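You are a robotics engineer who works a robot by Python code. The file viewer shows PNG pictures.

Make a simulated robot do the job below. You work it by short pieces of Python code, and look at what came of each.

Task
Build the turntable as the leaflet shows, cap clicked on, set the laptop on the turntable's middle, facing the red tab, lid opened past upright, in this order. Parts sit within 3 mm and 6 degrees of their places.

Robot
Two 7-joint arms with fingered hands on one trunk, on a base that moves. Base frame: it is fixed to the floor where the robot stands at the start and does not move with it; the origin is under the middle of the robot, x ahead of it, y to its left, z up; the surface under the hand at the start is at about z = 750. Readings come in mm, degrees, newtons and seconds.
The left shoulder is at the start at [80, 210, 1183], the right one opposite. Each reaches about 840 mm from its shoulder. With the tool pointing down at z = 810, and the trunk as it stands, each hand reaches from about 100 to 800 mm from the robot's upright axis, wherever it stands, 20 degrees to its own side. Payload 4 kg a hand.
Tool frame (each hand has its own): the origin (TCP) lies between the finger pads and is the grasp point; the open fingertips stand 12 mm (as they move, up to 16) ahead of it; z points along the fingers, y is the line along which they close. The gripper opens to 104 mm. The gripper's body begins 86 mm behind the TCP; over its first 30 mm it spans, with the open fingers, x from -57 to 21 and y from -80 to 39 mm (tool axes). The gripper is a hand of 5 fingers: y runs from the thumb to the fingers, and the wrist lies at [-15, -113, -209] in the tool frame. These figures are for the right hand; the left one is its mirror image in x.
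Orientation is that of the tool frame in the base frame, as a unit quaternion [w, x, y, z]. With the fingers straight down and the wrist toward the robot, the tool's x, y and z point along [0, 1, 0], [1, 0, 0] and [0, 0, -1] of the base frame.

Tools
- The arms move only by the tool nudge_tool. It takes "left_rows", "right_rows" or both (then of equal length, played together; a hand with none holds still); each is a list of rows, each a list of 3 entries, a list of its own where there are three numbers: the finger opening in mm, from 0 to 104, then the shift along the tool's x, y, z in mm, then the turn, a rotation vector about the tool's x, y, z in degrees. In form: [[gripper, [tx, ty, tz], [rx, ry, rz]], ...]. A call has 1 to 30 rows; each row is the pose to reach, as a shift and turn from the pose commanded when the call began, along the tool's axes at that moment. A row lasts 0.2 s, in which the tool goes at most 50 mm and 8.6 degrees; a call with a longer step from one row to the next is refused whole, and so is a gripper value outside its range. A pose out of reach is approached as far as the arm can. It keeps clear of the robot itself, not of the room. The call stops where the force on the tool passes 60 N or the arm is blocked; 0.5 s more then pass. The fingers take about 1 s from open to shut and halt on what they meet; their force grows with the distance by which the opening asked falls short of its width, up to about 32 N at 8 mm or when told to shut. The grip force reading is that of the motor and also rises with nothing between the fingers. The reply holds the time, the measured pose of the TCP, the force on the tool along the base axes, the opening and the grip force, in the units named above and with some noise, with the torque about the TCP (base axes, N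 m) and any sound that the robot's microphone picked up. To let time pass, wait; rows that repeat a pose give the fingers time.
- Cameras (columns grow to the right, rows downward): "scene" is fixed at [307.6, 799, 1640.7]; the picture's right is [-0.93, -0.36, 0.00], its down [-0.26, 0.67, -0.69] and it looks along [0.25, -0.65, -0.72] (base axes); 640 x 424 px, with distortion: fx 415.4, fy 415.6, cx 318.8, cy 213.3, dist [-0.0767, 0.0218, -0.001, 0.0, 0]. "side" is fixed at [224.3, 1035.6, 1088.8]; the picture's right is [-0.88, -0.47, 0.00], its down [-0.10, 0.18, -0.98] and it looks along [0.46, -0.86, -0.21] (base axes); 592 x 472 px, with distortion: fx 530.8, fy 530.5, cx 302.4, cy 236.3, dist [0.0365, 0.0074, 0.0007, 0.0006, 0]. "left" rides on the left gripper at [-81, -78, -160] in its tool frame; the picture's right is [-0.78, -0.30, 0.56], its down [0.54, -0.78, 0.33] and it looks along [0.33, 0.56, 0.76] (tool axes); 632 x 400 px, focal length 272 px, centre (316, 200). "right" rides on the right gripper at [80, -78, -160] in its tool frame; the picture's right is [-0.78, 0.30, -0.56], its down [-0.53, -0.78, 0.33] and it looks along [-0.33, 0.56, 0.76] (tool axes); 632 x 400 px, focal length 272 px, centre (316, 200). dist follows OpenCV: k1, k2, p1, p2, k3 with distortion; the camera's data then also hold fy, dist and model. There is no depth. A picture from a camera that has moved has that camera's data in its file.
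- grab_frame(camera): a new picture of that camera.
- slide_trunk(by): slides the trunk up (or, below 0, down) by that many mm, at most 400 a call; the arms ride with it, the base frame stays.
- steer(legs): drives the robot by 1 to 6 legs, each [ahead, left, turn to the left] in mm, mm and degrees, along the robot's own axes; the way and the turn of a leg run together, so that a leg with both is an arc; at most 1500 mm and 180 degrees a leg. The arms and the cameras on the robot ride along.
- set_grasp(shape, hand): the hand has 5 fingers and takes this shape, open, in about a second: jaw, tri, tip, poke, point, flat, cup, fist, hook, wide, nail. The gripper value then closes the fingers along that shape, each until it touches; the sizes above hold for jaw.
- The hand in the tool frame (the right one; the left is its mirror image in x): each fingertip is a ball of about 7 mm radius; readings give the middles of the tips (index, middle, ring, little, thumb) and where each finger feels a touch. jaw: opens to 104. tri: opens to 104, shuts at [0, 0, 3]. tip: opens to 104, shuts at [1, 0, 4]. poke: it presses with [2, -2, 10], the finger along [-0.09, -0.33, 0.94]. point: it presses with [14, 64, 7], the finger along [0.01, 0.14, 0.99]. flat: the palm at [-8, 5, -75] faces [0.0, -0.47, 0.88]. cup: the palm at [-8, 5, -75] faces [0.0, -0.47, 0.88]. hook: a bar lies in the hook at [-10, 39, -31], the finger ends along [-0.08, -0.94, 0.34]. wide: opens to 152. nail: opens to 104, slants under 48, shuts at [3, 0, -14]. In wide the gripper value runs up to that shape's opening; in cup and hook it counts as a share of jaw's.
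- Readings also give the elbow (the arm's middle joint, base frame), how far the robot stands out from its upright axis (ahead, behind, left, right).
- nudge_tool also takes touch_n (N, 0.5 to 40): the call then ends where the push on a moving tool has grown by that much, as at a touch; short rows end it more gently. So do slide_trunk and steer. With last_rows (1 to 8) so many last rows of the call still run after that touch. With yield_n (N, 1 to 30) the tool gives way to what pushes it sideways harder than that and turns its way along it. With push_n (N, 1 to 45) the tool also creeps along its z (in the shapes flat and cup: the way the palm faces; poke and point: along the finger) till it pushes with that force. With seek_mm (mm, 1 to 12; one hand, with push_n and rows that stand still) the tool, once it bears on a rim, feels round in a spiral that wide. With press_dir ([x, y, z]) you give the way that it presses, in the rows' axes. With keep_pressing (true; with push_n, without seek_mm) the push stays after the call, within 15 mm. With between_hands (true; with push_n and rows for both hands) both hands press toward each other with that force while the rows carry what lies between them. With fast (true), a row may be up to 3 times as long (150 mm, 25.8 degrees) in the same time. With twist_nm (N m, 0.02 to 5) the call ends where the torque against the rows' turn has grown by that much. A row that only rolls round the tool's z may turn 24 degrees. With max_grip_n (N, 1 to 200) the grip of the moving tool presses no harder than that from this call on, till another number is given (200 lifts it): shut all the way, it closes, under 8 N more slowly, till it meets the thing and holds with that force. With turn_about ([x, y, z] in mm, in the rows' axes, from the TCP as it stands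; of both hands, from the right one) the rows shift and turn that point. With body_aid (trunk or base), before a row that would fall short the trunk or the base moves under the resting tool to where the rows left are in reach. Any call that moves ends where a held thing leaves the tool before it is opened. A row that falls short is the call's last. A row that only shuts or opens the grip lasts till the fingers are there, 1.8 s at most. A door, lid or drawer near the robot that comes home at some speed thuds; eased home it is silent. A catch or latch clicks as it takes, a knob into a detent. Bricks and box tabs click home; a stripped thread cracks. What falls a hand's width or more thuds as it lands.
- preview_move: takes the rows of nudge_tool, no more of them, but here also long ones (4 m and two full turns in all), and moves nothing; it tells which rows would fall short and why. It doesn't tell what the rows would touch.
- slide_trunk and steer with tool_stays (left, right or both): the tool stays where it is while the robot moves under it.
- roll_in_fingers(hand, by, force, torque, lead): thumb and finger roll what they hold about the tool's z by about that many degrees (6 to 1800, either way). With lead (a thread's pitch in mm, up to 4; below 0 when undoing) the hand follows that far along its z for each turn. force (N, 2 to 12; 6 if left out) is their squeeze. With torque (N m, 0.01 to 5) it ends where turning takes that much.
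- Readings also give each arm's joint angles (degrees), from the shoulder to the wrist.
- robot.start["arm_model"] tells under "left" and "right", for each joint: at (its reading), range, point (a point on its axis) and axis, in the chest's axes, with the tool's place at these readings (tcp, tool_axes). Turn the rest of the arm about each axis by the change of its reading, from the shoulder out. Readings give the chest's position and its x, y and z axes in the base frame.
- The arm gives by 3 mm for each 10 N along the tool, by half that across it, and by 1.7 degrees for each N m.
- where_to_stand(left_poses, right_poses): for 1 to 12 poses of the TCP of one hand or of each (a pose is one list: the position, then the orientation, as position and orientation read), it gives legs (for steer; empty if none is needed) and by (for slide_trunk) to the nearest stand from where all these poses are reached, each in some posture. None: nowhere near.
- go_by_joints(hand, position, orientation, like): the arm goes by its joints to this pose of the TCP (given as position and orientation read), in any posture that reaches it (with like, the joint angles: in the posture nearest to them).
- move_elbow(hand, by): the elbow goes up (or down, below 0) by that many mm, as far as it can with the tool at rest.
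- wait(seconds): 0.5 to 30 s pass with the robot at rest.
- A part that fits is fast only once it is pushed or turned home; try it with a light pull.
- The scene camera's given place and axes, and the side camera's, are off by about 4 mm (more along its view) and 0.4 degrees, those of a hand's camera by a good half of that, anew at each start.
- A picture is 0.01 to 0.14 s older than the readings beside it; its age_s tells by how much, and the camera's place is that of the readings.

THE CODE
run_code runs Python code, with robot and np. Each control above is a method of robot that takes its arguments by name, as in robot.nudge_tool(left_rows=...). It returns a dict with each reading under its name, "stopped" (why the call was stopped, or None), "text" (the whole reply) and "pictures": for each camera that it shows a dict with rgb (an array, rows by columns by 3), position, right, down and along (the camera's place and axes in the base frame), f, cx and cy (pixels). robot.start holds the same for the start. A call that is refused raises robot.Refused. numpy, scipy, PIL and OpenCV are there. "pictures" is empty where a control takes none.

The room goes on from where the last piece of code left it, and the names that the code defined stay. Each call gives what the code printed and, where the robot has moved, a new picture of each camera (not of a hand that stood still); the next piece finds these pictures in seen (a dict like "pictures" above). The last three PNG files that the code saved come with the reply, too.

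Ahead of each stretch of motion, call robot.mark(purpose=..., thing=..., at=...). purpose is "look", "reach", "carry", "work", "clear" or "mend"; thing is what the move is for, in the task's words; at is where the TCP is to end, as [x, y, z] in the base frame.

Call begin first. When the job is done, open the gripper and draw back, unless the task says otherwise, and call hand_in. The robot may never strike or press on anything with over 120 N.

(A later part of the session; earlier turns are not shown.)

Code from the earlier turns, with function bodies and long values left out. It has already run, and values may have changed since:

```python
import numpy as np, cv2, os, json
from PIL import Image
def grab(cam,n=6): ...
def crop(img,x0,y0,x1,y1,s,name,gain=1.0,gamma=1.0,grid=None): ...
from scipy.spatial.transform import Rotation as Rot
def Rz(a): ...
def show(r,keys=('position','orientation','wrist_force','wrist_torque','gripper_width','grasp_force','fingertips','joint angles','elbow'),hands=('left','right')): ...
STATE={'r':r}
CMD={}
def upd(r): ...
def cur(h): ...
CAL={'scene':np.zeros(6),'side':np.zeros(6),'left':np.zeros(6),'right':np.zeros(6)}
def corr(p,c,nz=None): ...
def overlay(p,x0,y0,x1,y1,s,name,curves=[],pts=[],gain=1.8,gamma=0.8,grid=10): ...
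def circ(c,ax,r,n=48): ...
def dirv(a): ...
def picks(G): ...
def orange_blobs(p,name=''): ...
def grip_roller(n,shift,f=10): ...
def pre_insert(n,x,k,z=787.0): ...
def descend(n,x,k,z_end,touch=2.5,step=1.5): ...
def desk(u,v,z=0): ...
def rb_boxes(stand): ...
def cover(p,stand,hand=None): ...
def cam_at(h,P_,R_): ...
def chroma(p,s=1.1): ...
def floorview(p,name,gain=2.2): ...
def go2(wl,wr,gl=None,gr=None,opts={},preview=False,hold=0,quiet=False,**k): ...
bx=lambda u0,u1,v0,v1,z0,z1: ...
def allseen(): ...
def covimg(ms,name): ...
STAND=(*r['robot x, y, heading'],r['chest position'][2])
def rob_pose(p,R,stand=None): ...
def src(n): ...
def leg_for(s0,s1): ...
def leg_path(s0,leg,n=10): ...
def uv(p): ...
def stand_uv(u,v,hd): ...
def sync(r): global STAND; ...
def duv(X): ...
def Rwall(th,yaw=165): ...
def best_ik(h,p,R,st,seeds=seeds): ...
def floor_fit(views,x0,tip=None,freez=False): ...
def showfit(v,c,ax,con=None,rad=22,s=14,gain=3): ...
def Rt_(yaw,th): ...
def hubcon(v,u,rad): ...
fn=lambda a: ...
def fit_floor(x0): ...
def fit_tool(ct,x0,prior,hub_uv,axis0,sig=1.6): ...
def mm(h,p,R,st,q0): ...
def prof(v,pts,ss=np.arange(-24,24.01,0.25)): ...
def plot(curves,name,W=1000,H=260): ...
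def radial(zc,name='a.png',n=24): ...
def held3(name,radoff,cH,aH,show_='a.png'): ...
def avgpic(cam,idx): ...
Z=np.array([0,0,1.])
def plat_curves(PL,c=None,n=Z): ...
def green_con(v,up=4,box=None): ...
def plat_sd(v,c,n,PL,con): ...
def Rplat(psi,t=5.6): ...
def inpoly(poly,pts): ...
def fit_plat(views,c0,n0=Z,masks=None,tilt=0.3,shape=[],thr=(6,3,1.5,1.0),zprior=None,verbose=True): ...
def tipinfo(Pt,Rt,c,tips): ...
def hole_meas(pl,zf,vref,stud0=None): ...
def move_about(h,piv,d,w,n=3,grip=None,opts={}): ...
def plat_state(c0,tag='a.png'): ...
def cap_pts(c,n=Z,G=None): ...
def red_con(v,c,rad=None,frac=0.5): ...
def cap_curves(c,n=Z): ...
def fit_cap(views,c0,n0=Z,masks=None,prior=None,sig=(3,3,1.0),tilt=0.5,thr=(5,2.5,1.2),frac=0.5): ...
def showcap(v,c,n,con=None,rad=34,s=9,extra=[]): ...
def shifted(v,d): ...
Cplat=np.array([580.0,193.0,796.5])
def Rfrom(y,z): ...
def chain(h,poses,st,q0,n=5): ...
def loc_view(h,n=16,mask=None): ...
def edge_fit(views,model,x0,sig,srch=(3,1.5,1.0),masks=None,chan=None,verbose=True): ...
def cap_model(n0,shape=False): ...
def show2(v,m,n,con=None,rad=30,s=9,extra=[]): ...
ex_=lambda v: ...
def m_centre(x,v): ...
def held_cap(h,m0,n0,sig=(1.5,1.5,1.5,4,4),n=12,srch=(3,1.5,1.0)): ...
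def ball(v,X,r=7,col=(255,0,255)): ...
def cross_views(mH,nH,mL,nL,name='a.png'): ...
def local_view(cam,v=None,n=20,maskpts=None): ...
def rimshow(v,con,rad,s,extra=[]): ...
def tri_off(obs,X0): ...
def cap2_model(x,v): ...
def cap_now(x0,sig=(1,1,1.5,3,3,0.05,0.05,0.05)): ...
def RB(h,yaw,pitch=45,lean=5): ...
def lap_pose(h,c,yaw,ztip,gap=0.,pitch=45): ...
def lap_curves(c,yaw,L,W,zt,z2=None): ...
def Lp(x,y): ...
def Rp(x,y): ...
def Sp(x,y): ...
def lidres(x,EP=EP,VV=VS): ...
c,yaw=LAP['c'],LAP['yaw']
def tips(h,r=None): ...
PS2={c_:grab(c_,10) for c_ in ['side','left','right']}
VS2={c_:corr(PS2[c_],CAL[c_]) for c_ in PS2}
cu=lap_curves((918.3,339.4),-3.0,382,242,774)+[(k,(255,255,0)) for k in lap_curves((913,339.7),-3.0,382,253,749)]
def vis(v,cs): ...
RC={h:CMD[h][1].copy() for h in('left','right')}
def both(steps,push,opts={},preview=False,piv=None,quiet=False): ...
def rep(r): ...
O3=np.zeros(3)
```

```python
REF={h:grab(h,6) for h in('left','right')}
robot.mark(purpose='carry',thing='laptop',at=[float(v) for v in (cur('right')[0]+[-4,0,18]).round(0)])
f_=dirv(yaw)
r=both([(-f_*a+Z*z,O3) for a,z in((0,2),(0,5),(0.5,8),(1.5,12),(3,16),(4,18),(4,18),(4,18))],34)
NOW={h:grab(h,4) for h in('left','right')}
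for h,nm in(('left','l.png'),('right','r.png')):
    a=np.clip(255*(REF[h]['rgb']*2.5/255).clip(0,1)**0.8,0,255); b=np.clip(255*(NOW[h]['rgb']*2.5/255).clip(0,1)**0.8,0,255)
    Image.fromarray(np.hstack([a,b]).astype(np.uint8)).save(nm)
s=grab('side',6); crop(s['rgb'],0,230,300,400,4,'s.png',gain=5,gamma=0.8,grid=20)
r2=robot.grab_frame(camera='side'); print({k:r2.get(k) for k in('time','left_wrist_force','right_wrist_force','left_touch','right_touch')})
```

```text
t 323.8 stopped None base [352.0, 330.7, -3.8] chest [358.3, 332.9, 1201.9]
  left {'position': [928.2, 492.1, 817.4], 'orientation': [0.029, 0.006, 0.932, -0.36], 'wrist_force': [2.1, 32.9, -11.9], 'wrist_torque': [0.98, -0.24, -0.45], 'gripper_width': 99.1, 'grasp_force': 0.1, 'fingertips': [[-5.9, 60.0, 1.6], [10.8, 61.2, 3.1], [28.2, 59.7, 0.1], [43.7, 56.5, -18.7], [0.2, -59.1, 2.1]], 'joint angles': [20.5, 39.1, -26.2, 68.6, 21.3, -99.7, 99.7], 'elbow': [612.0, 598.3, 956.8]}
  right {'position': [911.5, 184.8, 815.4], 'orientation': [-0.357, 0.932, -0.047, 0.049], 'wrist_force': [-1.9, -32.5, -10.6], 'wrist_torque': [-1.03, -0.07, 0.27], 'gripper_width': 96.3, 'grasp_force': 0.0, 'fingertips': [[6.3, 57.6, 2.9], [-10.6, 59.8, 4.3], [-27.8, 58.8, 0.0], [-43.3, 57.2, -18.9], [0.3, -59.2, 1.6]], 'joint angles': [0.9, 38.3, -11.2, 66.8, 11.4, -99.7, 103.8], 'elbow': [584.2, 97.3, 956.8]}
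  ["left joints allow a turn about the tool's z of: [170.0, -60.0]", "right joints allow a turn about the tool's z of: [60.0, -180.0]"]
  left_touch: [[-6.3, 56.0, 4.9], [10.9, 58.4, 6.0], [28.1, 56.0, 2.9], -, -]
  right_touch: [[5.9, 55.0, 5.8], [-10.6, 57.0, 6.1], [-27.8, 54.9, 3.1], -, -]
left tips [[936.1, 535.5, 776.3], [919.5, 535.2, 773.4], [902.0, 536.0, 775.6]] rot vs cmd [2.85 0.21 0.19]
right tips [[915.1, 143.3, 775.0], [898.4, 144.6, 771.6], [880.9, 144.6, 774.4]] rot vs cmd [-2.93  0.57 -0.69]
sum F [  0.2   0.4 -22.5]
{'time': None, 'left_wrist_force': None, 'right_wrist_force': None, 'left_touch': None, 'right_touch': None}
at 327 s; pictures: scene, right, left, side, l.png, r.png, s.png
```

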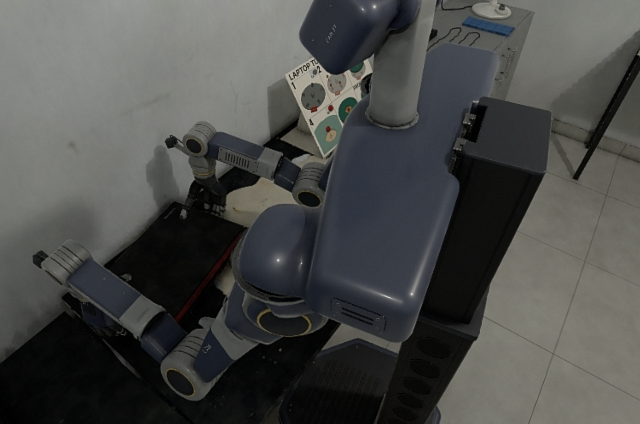

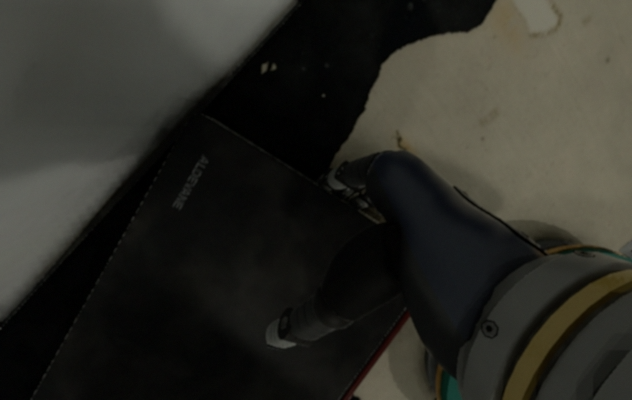

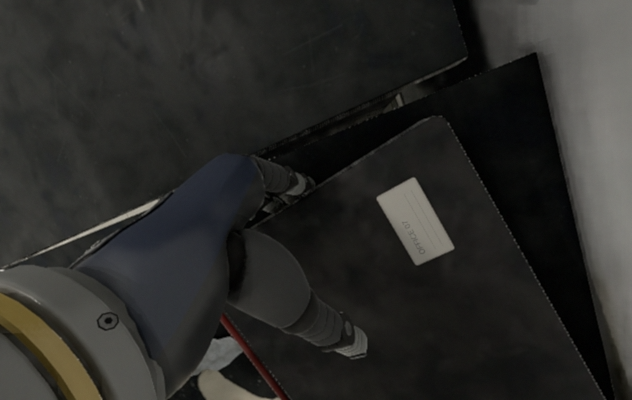

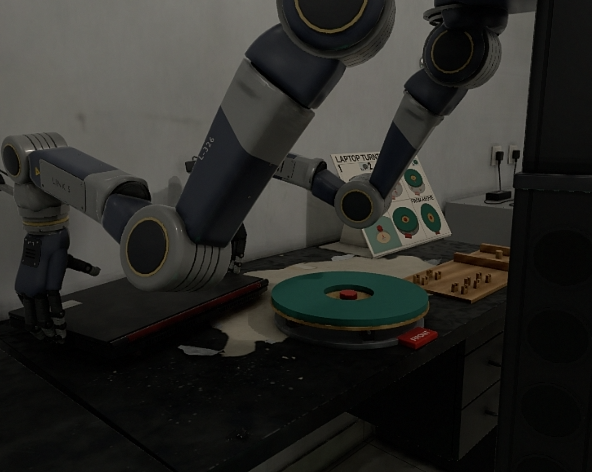

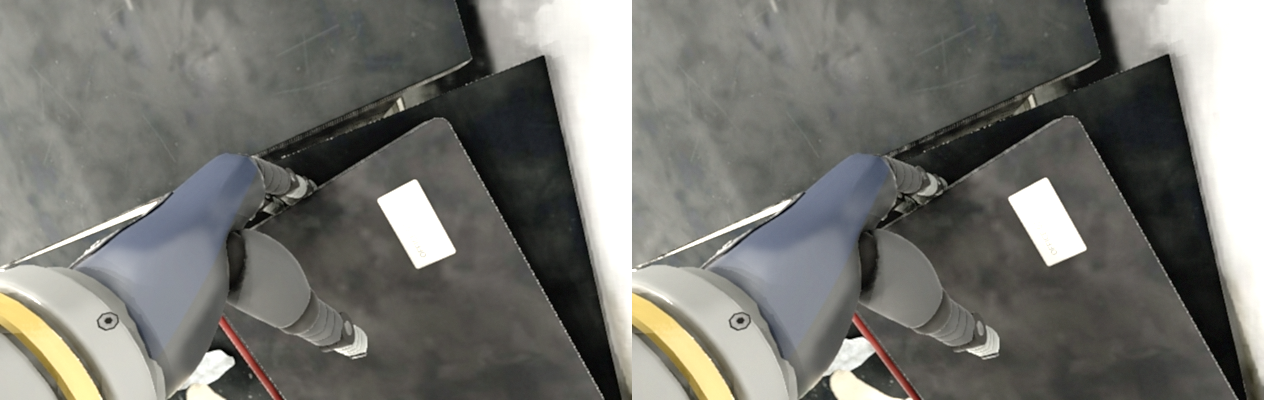

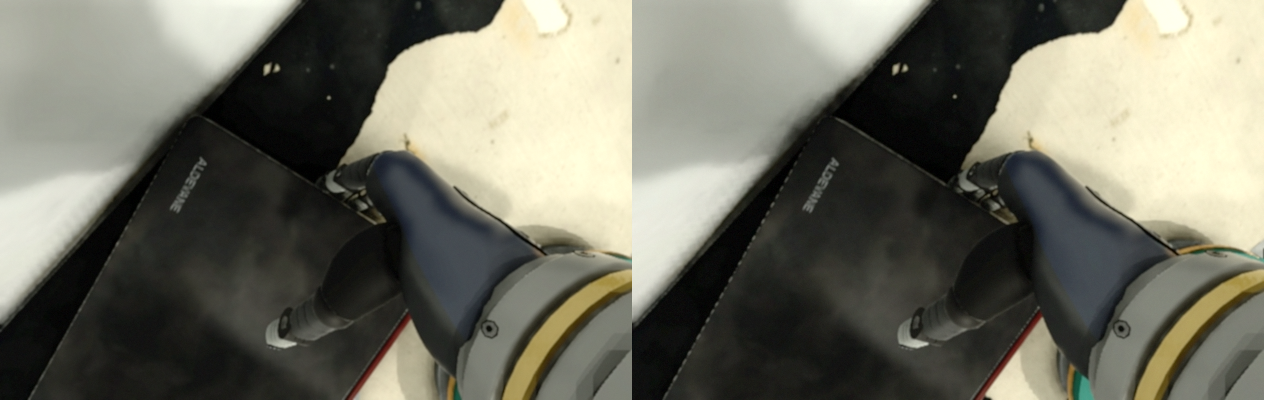

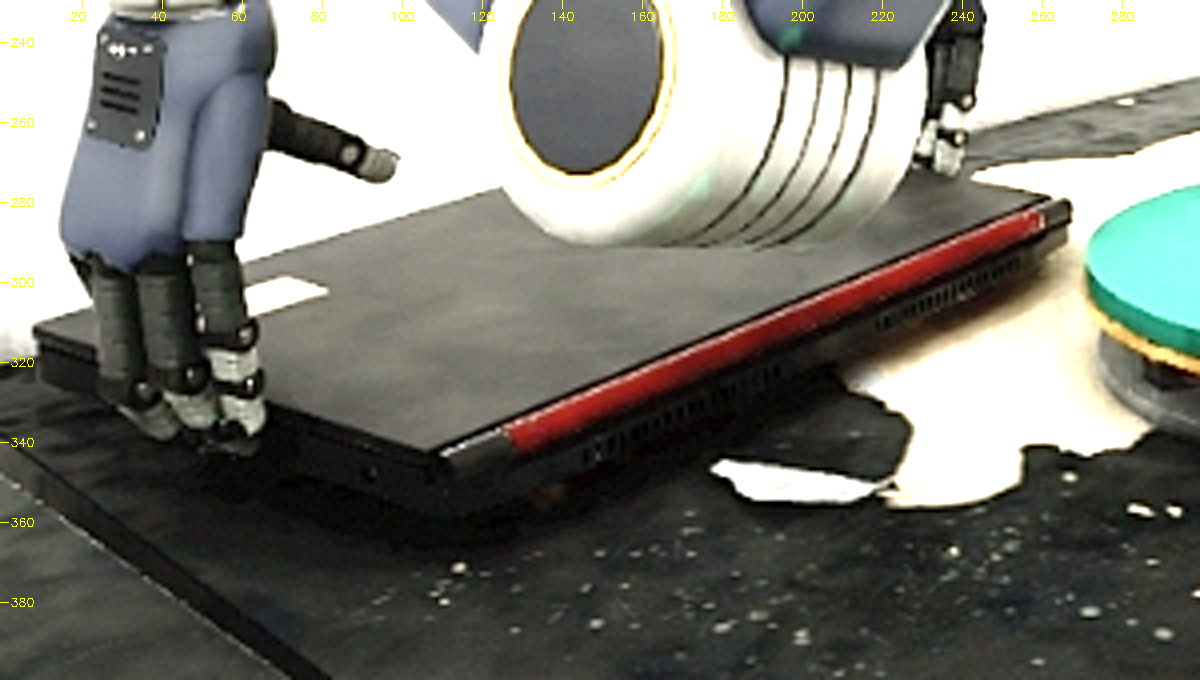

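```python
def track(a,b,box):
    x0,y0,x1,y1=box; A=a['rgb'].astype(np.float32).mean(2); B=b['rgb'].astype(np.float32).mean(2)
    T=A[y0:y1,x0:x1]; m=12; S=B[max(0,y0-m):y1+m,max(0,x0-m):x1+m]
    R_=cv2.matchTemplate(S,T,cv2.TM_CCOEFF_NORMED); j,i=np.unravel_index(R_.argmax(),R_.shape)
    W=np.array([[1,0,i+max(0,x0-m)],[0,1,j+max(0,y0-m)]],np.float32)
    try: _,W=cv2.findTransformECC(T,B,W,cv2.MOTION_TRANSLATION,(3,50,1e-5),None,3)
    except Exception as e: print('ecc fail')
    return (W[:,2]-[x0,y0]).round(2)
BOX={'left':[(368,168,465,275),(225,330,275,385)],'right':[(165,148,215,218),(355,325,400,385)]}
N2={h:grab(h,4) for h in('left','right')}
for h in BOX: print(h,'ref->now',[track(REF[h],NOW[h],b) for b in BOX[h][:1]],'now->n2',[track(NOW[h],N2[h],b) for b in BOX[h][:1]], (np.array(N2[h]['position'])-NOW[h]['position']).round(2))
S4=(115,262,-9,1200)
print(STATE['r']['stands out'],STATE['r']['left_elbow'],STATE['r']['right_elbow'])
```

```text
left ref->now [array([-1.13, -2.21])] now->n2 [array([ 0.01, -0.64])] [ 0.   0.6 -0.4]
right ref->now [array([0.35, 0.28])] now->n2 [array([ 1.36, -2.48])] [ 0.1 -0.4  0.7]
[587.0, 270.0, 338.0, 275.0] [612.0, 598.3, 956.8] [584.2, 97.3, 956.8]
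at 329 s; pictures: none, as the robot has not moved
```

```python
s2=grab('side',5)
for b in [(118,326,140,346),(245,276,272,296),(62,294,86,310)]: print(track(s,s2,b))
r=upd(robot.wait(seconds=0.5)); rep(r)
N3={h:grab(h,3) for h in('left','right')}
for h in BOX: print(h,'ref->n3',[track(REF[h],N3[h],b) for b in BOX[h][:1]],'n2->n3',[track(N2[h],N3[h],b) for b in BOX[h][:1]])
```

```text
[ 3.95 -3.05]
[ 0.   -0.73]
[0.75 0.78]
t 332.3 stopped None base [352.0, 330.7, -3.8] chest [358.3, 332.9, 1201.9]
  left {'position': [927.5, 491.3, 816.7], 'orientation': [0.028, 0.008, 0.932, -0.361], 'wrist_force': [1.1, 33.0, -12.1], 'wrist_torque': [0.95, -0.23, -0.55], 'gripper_width': 99.1, 'grasp_force': 0.1, 'fingertips': [[-5.9, 60.8, 2.4], [10.8, 61.2, 3.1], [28.2, 59.7, 0.1], [43.7, 56.5, -18.7], [0.5, -60.0, 2.3]], 'joint angles': [20.5, 39.1, -26.3, 68.6, 21.4, -99.6, 99.5], 'elbow': [612.0, 598.3, 956.8]}
  right {'position': [910.9, 186.4, 815.0], 'orientation': [-0.357, 0.932, -0.046, 0.048], 'wrist_force': [-1.1, -33.1, -11.7], 'wrist_torque': [-1.0, -0.09, 0.29], 'gripper_width': 95.0, 'grasp_force': 0.0, 'fingertips': [[5.3, 59.4, 2.1], [-11.1, 62.2, 2.3], [-27.7, 59.7, 0.1], [-43.3, 57.2, -18.9], [0.3, -59.2, 1.6]], 'joint angles': [0.8, 38.3, -11.2, 66.7, 11.5, -99.7, 103.7], 'elbow': [584.2, 97.3, 956.8]}
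  left_touch: [[-7.2, 56.0, 6.4], [10.4, 57.4, 6.6], [28.3, 56.1, 3.0], -, -]
  right_touch: [[6.2, 57.3, 5.2], [-10.5, 58.7, 5.9], [-28.5, 56.4, 0.6], -, -]
left tips [[935.6, 534.7, 774.4], [919.0, 534.4, 772.6], [901.5, 535.2, 774.8]] rot vs cmd [ 2.75  0.23 -0.07]
right tips [[913.4, 143.1, 774.0], [897.0, 143.2, 771.0], [880.4, 145.6, 773.4]] rot vs cmd [-2.94  0.64 -0.54]
sum F [  0.   -0.1 -23.8]
left ref->n3 [array([-1.04, -2.9 ])] n2->n3 [array([ 0.04, -0.08])]
right ref->n3 [array([ 2.08, -2.22])] n2->n3 [array([ 0.38, -0.  ])]
at 333 s; pictures: scene, side
```

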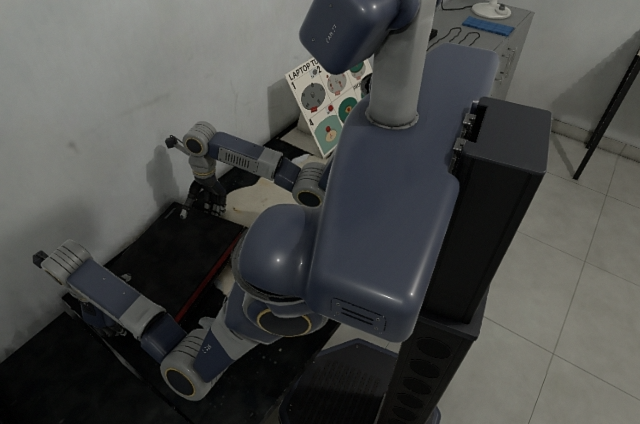

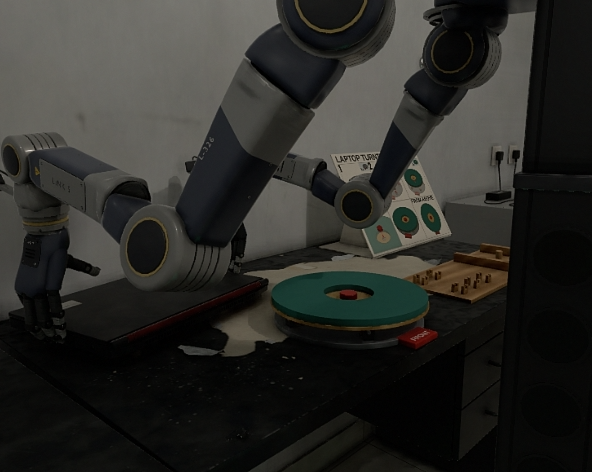

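```python
robot.mark(purpose='carry',thing='laptop',at=[float(v) for v in (cur('right')[0]+[0,0,58]).round(0)])
r=sync(robot.slide_trunk(by=58)); rep(r)
N4={h:grab(h,2) for h in('left','right')}
for h in BOX: print(h,'ref->n4',[track(REF[h],N4[h],b) for b in BOX[h][:1]])
s3=grab('side',3); crop(s3['rgb'],0,190,340,380,3,'s.png',gain=4,gamma=0.8,grid=20)
mid=(tips('left')[:3].mean(0)+tips('right')[:3].mean(0))/2; rel=Rz(-STAND[2])@(mid-np.r_[STAND[:2],0]); print(mid,rel)
SN=tuple(Cplat[:2]-(Rz(-15)@rel)[:2])+(-15,); print(SN,leg_for(STAND,SN))
```

```text
STAND (352.0, 330.7, -3.8, 1258.6) uv [254. 411.] stopped None
t 334.2 stopped None base [352.0, 330.7, -3.8] chest [358.3, 332.7, 1258.6]
  left {'position': [928.5, 491.1, 874.1], 'orientation': [0.027, 0.008, 0.933, -0.36], 'wrist_force': [1.5, 33.3, -11.5], 'wrist_torque': [0.96, -0.21, -0.52], 'gripper_width': 99.1, 'grasp_force': 0.1, 'fingertips': [[-5.9, 60.8, 2.4], [10.8, 61.2, 3.1], [28.2, 59.7, 0.1], [43.7, 56.5, -18.7], [0.5, -60.0, 2.3]], 'joint angles': [20.5, 39.2, -26.4, 68.7, 21.5, -99.8, 99.7], 'elbow': [610.7, 594.1, 1015.5]}
  right {'position': [911.9, 186.0, 870.7], 'orientation': [-0.357, 0.932, -0.046, 0.047], 'wrist_force': [-1.1, -32.3, -12.3], 'wrist_torque': [-0.94, -0.11, 0.3], 'gripper_width': 95.0, 'grasp_force': 0.1, 'fingertips': [[5.3, 59.4, 2.1], [-11.1, 62.2, 2.3], [-27.2, 58.5, -0.1], [-43.3, 57.2, -18.9], [0.3, -59.2, 1.6]], 'joint angles': [0.8, 38.4, -11.3, 66.7, 11.5, -99.8, 103.8], 'elbow': [589.9, 99.8, 1009.9]}
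  left_touch: [[-6.6, 56.4, 4.6], [11.0, 58.0, 6.2], [28.1, 56.2, 2.7], -, -]
  right_touch: [[6.3, 57.1, 5.1], [-11.0, 59.5, 6.2], [-27.3, 55.9, 1.5], -, -]
left tips [[936.6, 534.6, 831.9], [920.0, 534.3, 830.2], [902.4, 535.1, 832.4]] rot vs cmd [ 2.9   0.34 -0.11]
right tips [[914.3, 142.7, 829.7], [897.9, 142.8, 826.7], [881.9, 145.8, 830.1]] rot vs cmd [-2.93  0.74 -0.49]
sum F [  0.4   1.  -23.8]
left ref->n4 [array([-1.07, -3.39])]
right ref->n4 [array([ 2.13, -2.03])]
[908.84 339.22 830.16] [555.05  45.41 830.16]
(np.float64(32.10789455456984), np.float64(292.7968668291437), -15) [-309.8992456756774, -89.78374141907335, -11.2]
at 335 s; pictures: scene, right, left, side, s.png
```

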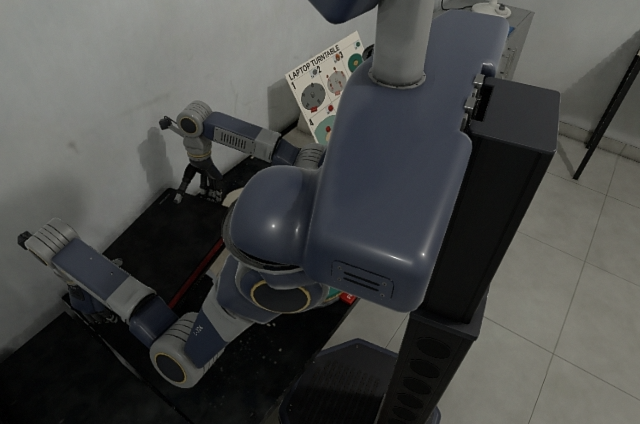

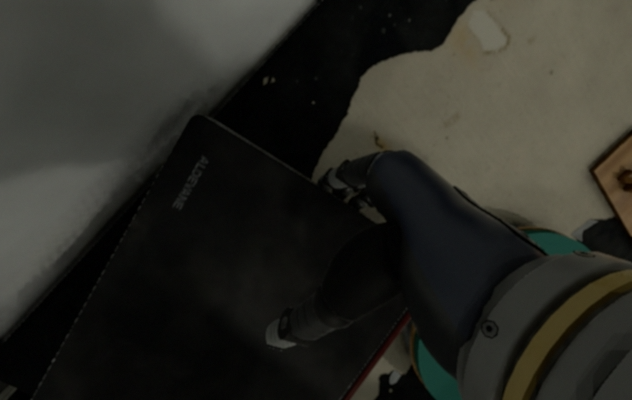

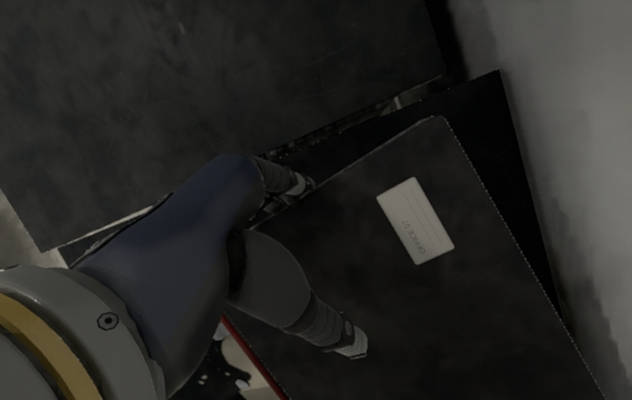

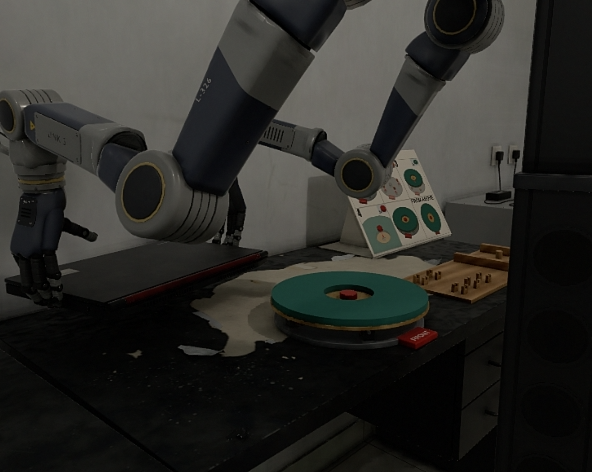

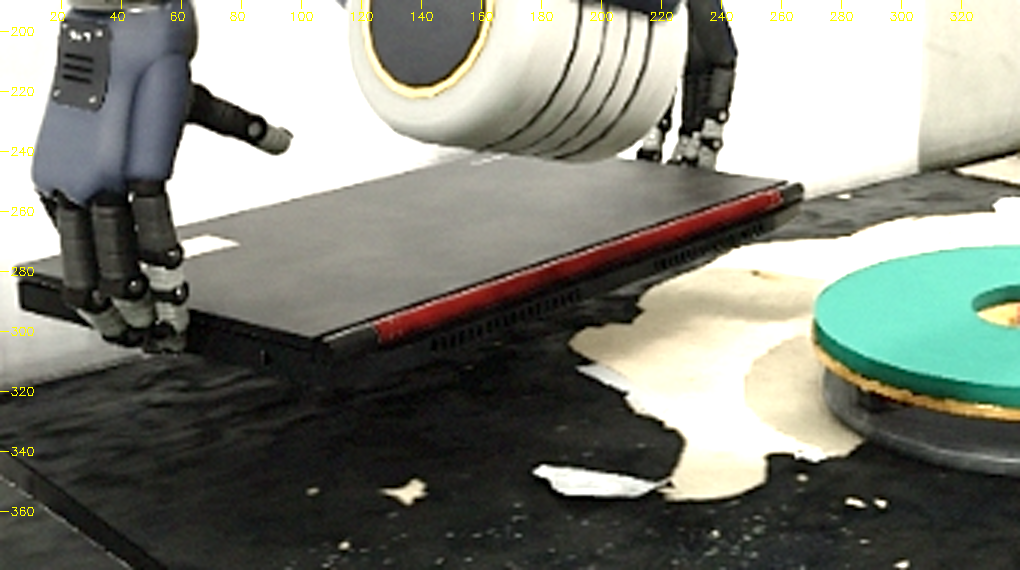

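```python
h0=STAND[2]; st0=STAND
Pr=np.r_[SN[:2],0]+Rz(-15-h0)@(cur('right')[0]-np.r_[STAND[:2],0])
robot.mark(purpose='carry',thing='laptop',at=[float(v) for v in Pr.round(0)])
r=sync(robot.steer(legs=[[round(v,1) for v in leg_for(STAND,SN)]]))
for h in RC: RC[h]=Rz(STAND[2]-h0)@RC[h]
rep(r)
N5={h:grab(h,3) for h in('left','right')}
for h in BOX: print(h,'ref->n5',[track(REF[h],N5[h],b) for b in BOX[h][:1]])
mid=(tips('left')[:3].mean(0)+tips('right')[:3].mean(0))/2; print(mid)
```

```text
STAND (35.7, 291.7, -14.8, 1257.7) uv [-41. 291.] stopped None
t 337.4 stopped None base [35.7, 291.7, -14.8] chest [43.4, 293.0, 1257.7]
  left {'position': [634.0, 339.4, 872.9], 'orientation': [-0.006, 0.097, 0.927, -0.361], 'wrist_force': [8.3, 32.6, -12.5], 'wrist_torque': [0.95, -0.39, -0.54], 'gripper_width': 99.1, 'grasp_force': 0.0, 'fingertips': [[-5.9, 60.8, 2.4], [10.8, 61.2, 3.1], [26.6, 60.4, 0.4], [43.7, 56.5, -18.7], [0.5, -60.0, 2.3]], 'joint angles': [20.5, 39.4, -26.4, 68.6, 21.5, -99.8, 99.7], 'elbow': [338.6, 503.0, 1015.9]}
  right {'position': [558.3, 42.7, 871.2], 'orientation': [-0.351, 0.923, -0.136, 0.081], 'wrist_force': [-7.7, -32.4, -12.2], 'wrist_torque': [-0.99, 0.08, 0.32], 'gripper_width': 95.0, 'grasp_force': 0.1, 'fingertips': [[5.3, 59.4, 2.1], [-11.1, 62.2, 2.3], [-26.9, 60.0, -1.3], [-43.3, 57.2, -18.9], [0.3, -59.2, 1.6]], 'joint angles': [0.8, 38.5, -11.2, 66.6, 11.6, -99.8, 103.7], 'elbow': [222.8, 20.9, 1013.1]}
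  left_touch: [[-7.3, 55.4, 4.7], [11.2, 59.0, 6.5], [26.8, 56.9, 2.4], -, -]
  right_touch: [[6.0, 57.3, 4.8], [-10.9, 59.4, 5.7], [-28.0, 56.6, 1.1], -, -]
left tips [[650.3, 380.5, 830.7], [633.9, 383.4, 828.9], [618.5, 387.5, 830.5]] rot vs cmd [ 2.84 -0.37 -0.01]
right tips [[552.3, -0.2, 830.1], [536.2, 3.0, 827.2], [520.8, 7.2, 830.5]] rot vs cmd [-2.7   1.32 -0.59]
sum F [  0.6   0.2 -24.7]
left ref->n5 [array([-0.47, -2.8 ])]
right ref->n5 [array([ 2.5 , -1.91])]
[585.33 193.57 829.66]
at 338 s; pictures: scene, right, left, side
```

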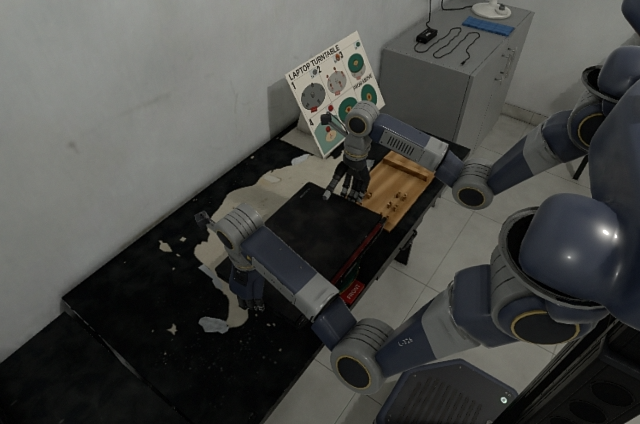

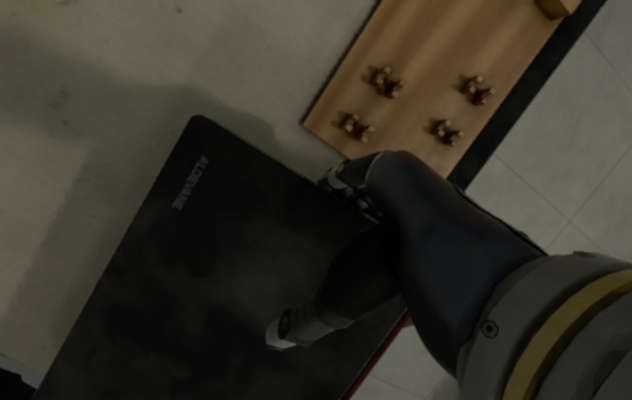

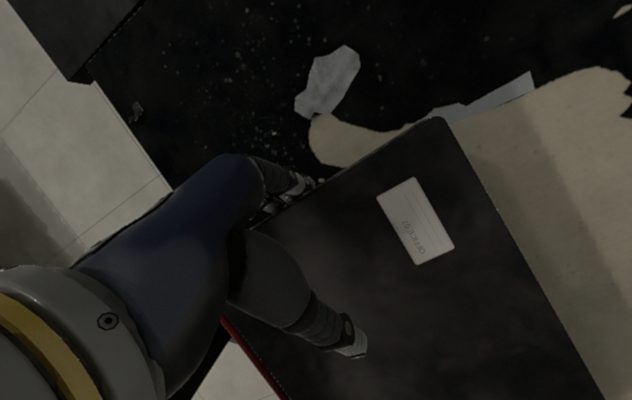

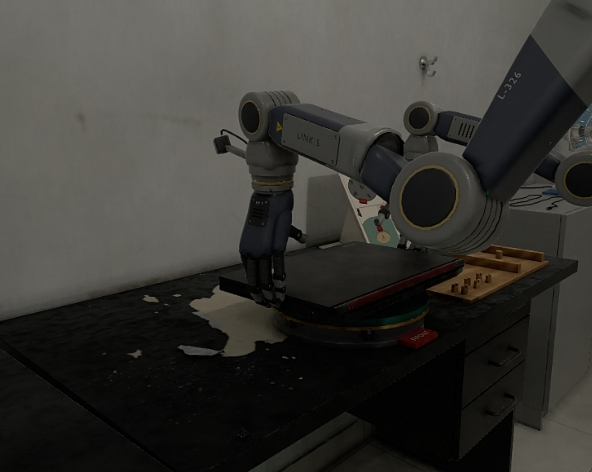

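```python
PS3={c_:grab(c_,8 if c_ in('scene','side') else 4) for c_ in ['scene','side','left','right']}
VS3={c_:corr(PS3[c_],CAL[c_]) for c_ in PS3}
cc=np.array([585.3,193.6]); yw=-14.0
cu=lap_curves(cc+dirv(yw)[:2]*5.3,yw,382,242,844)+[(k,(255,255,0)) for k in lap_curves(cc,yw,382,253,819)]+[(circ(np.r_[Cplat[:2],796.5],139),(255,0,255))]
overlay(VS3['scene'],230,160,410,340,7,'a.png',curves=[],gain=4,grid=10)
overlay(VS3['side'],205,225,475,365,5,'b.png',curves=[],gain=4,grid=10)
a=overlay(VS3['scene'],230,160,410,340,4,None,curves=cu,gain=4,grid=10)
b=overlay(VS3['side'],205,205,475,385,4,None,curves=cu,gain=4,grid=10)
Image.fromarray(np.hstack([a,b])).save('c.png')
```

```text
Traceback (most recent call last):
  File "code186", line 4, in <module>
    cu=lap_curves(cc+dirv(yw)[:2]*5.3,yw,382,242,844)+[(k,(255,255,0)) for k in lap_curves(cc,yw,382,253,819)]+[(circ(np.r_[Cplat[:2],796.5],139),(255,0,255))]
                                                                                                                 ~~~~^^^^^^^^^^^^^^^^^^^^^^^^^^^^
TypeError: circ() missing 1 required positional argument: 'r'
at 342 s; pictures: none, as the robot has not moved
```

```python
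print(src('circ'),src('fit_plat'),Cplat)
def ring(c,r,z,n=120): t=np.linspace(0,2*np.pi,n); return np.c_[c[0]+r*np.cos(t),c[1]+r*np.sin(t),np.full(n,z)]
cu=lap_curves(cc+dirv(yw)[:2]*5.3,yw,382,242,844)+[(k,(255,255,0)) for k in lap_curves(cc,yw,382,253,819)]+[(ring(Cplat,139,796.5),(255,0,255))]
overlay(VS3['scene'],230,160,410,340,7,'a.png',curves=[],gain=4,grid=10)
overlay(VS3['side'],205,225,475,365,5,'b.png',curves=[],gain=4,grid=10)
a=overlay(VS3['scene'],230,160,410,340,4,None,curves=cu,gain=4,grid=10)
b=overlay(VS3['side'],205,205,475,385,4,None,curves=cu,gain=4,grid=10)
Image.fromarray(np.hstack([a,b])).save('c.png')
```

```text
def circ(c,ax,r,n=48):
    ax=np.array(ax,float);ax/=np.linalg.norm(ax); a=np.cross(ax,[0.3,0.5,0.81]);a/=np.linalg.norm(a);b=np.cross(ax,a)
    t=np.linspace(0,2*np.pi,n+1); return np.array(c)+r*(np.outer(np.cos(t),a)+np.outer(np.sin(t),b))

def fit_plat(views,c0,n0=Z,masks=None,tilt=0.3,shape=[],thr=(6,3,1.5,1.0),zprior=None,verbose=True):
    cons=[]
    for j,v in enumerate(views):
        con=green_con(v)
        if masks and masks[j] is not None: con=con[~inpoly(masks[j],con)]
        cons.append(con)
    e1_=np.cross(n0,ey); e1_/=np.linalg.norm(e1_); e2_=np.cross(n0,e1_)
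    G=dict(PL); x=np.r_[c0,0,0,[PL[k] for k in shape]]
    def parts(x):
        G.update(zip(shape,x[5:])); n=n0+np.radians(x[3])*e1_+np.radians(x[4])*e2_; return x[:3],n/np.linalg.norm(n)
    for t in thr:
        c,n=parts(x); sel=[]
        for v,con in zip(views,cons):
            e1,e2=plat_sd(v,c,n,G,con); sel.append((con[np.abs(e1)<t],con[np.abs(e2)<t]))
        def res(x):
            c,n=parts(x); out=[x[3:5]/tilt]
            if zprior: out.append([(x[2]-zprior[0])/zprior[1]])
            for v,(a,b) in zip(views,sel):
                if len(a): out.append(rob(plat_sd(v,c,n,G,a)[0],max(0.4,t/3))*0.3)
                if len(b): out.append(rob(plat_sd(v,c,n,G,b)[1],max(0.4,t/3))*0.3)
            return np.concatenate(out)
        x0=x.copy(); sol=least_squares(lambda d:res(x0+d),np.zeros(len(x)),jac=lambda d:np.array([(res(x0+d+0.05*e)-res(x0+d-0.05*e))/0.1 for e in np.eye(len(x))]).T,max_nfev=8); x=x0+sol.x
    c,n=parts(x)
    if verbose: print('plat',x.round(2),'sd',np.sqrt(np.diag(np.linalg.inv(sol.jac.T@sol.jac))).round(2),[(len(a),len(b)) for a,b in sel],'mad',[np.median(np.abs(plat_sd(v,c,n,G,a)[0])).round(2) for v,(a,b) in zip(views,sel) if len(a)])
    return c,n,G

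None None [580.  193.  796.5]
at 342 s; pictures: a.png, b.png, c.png
```

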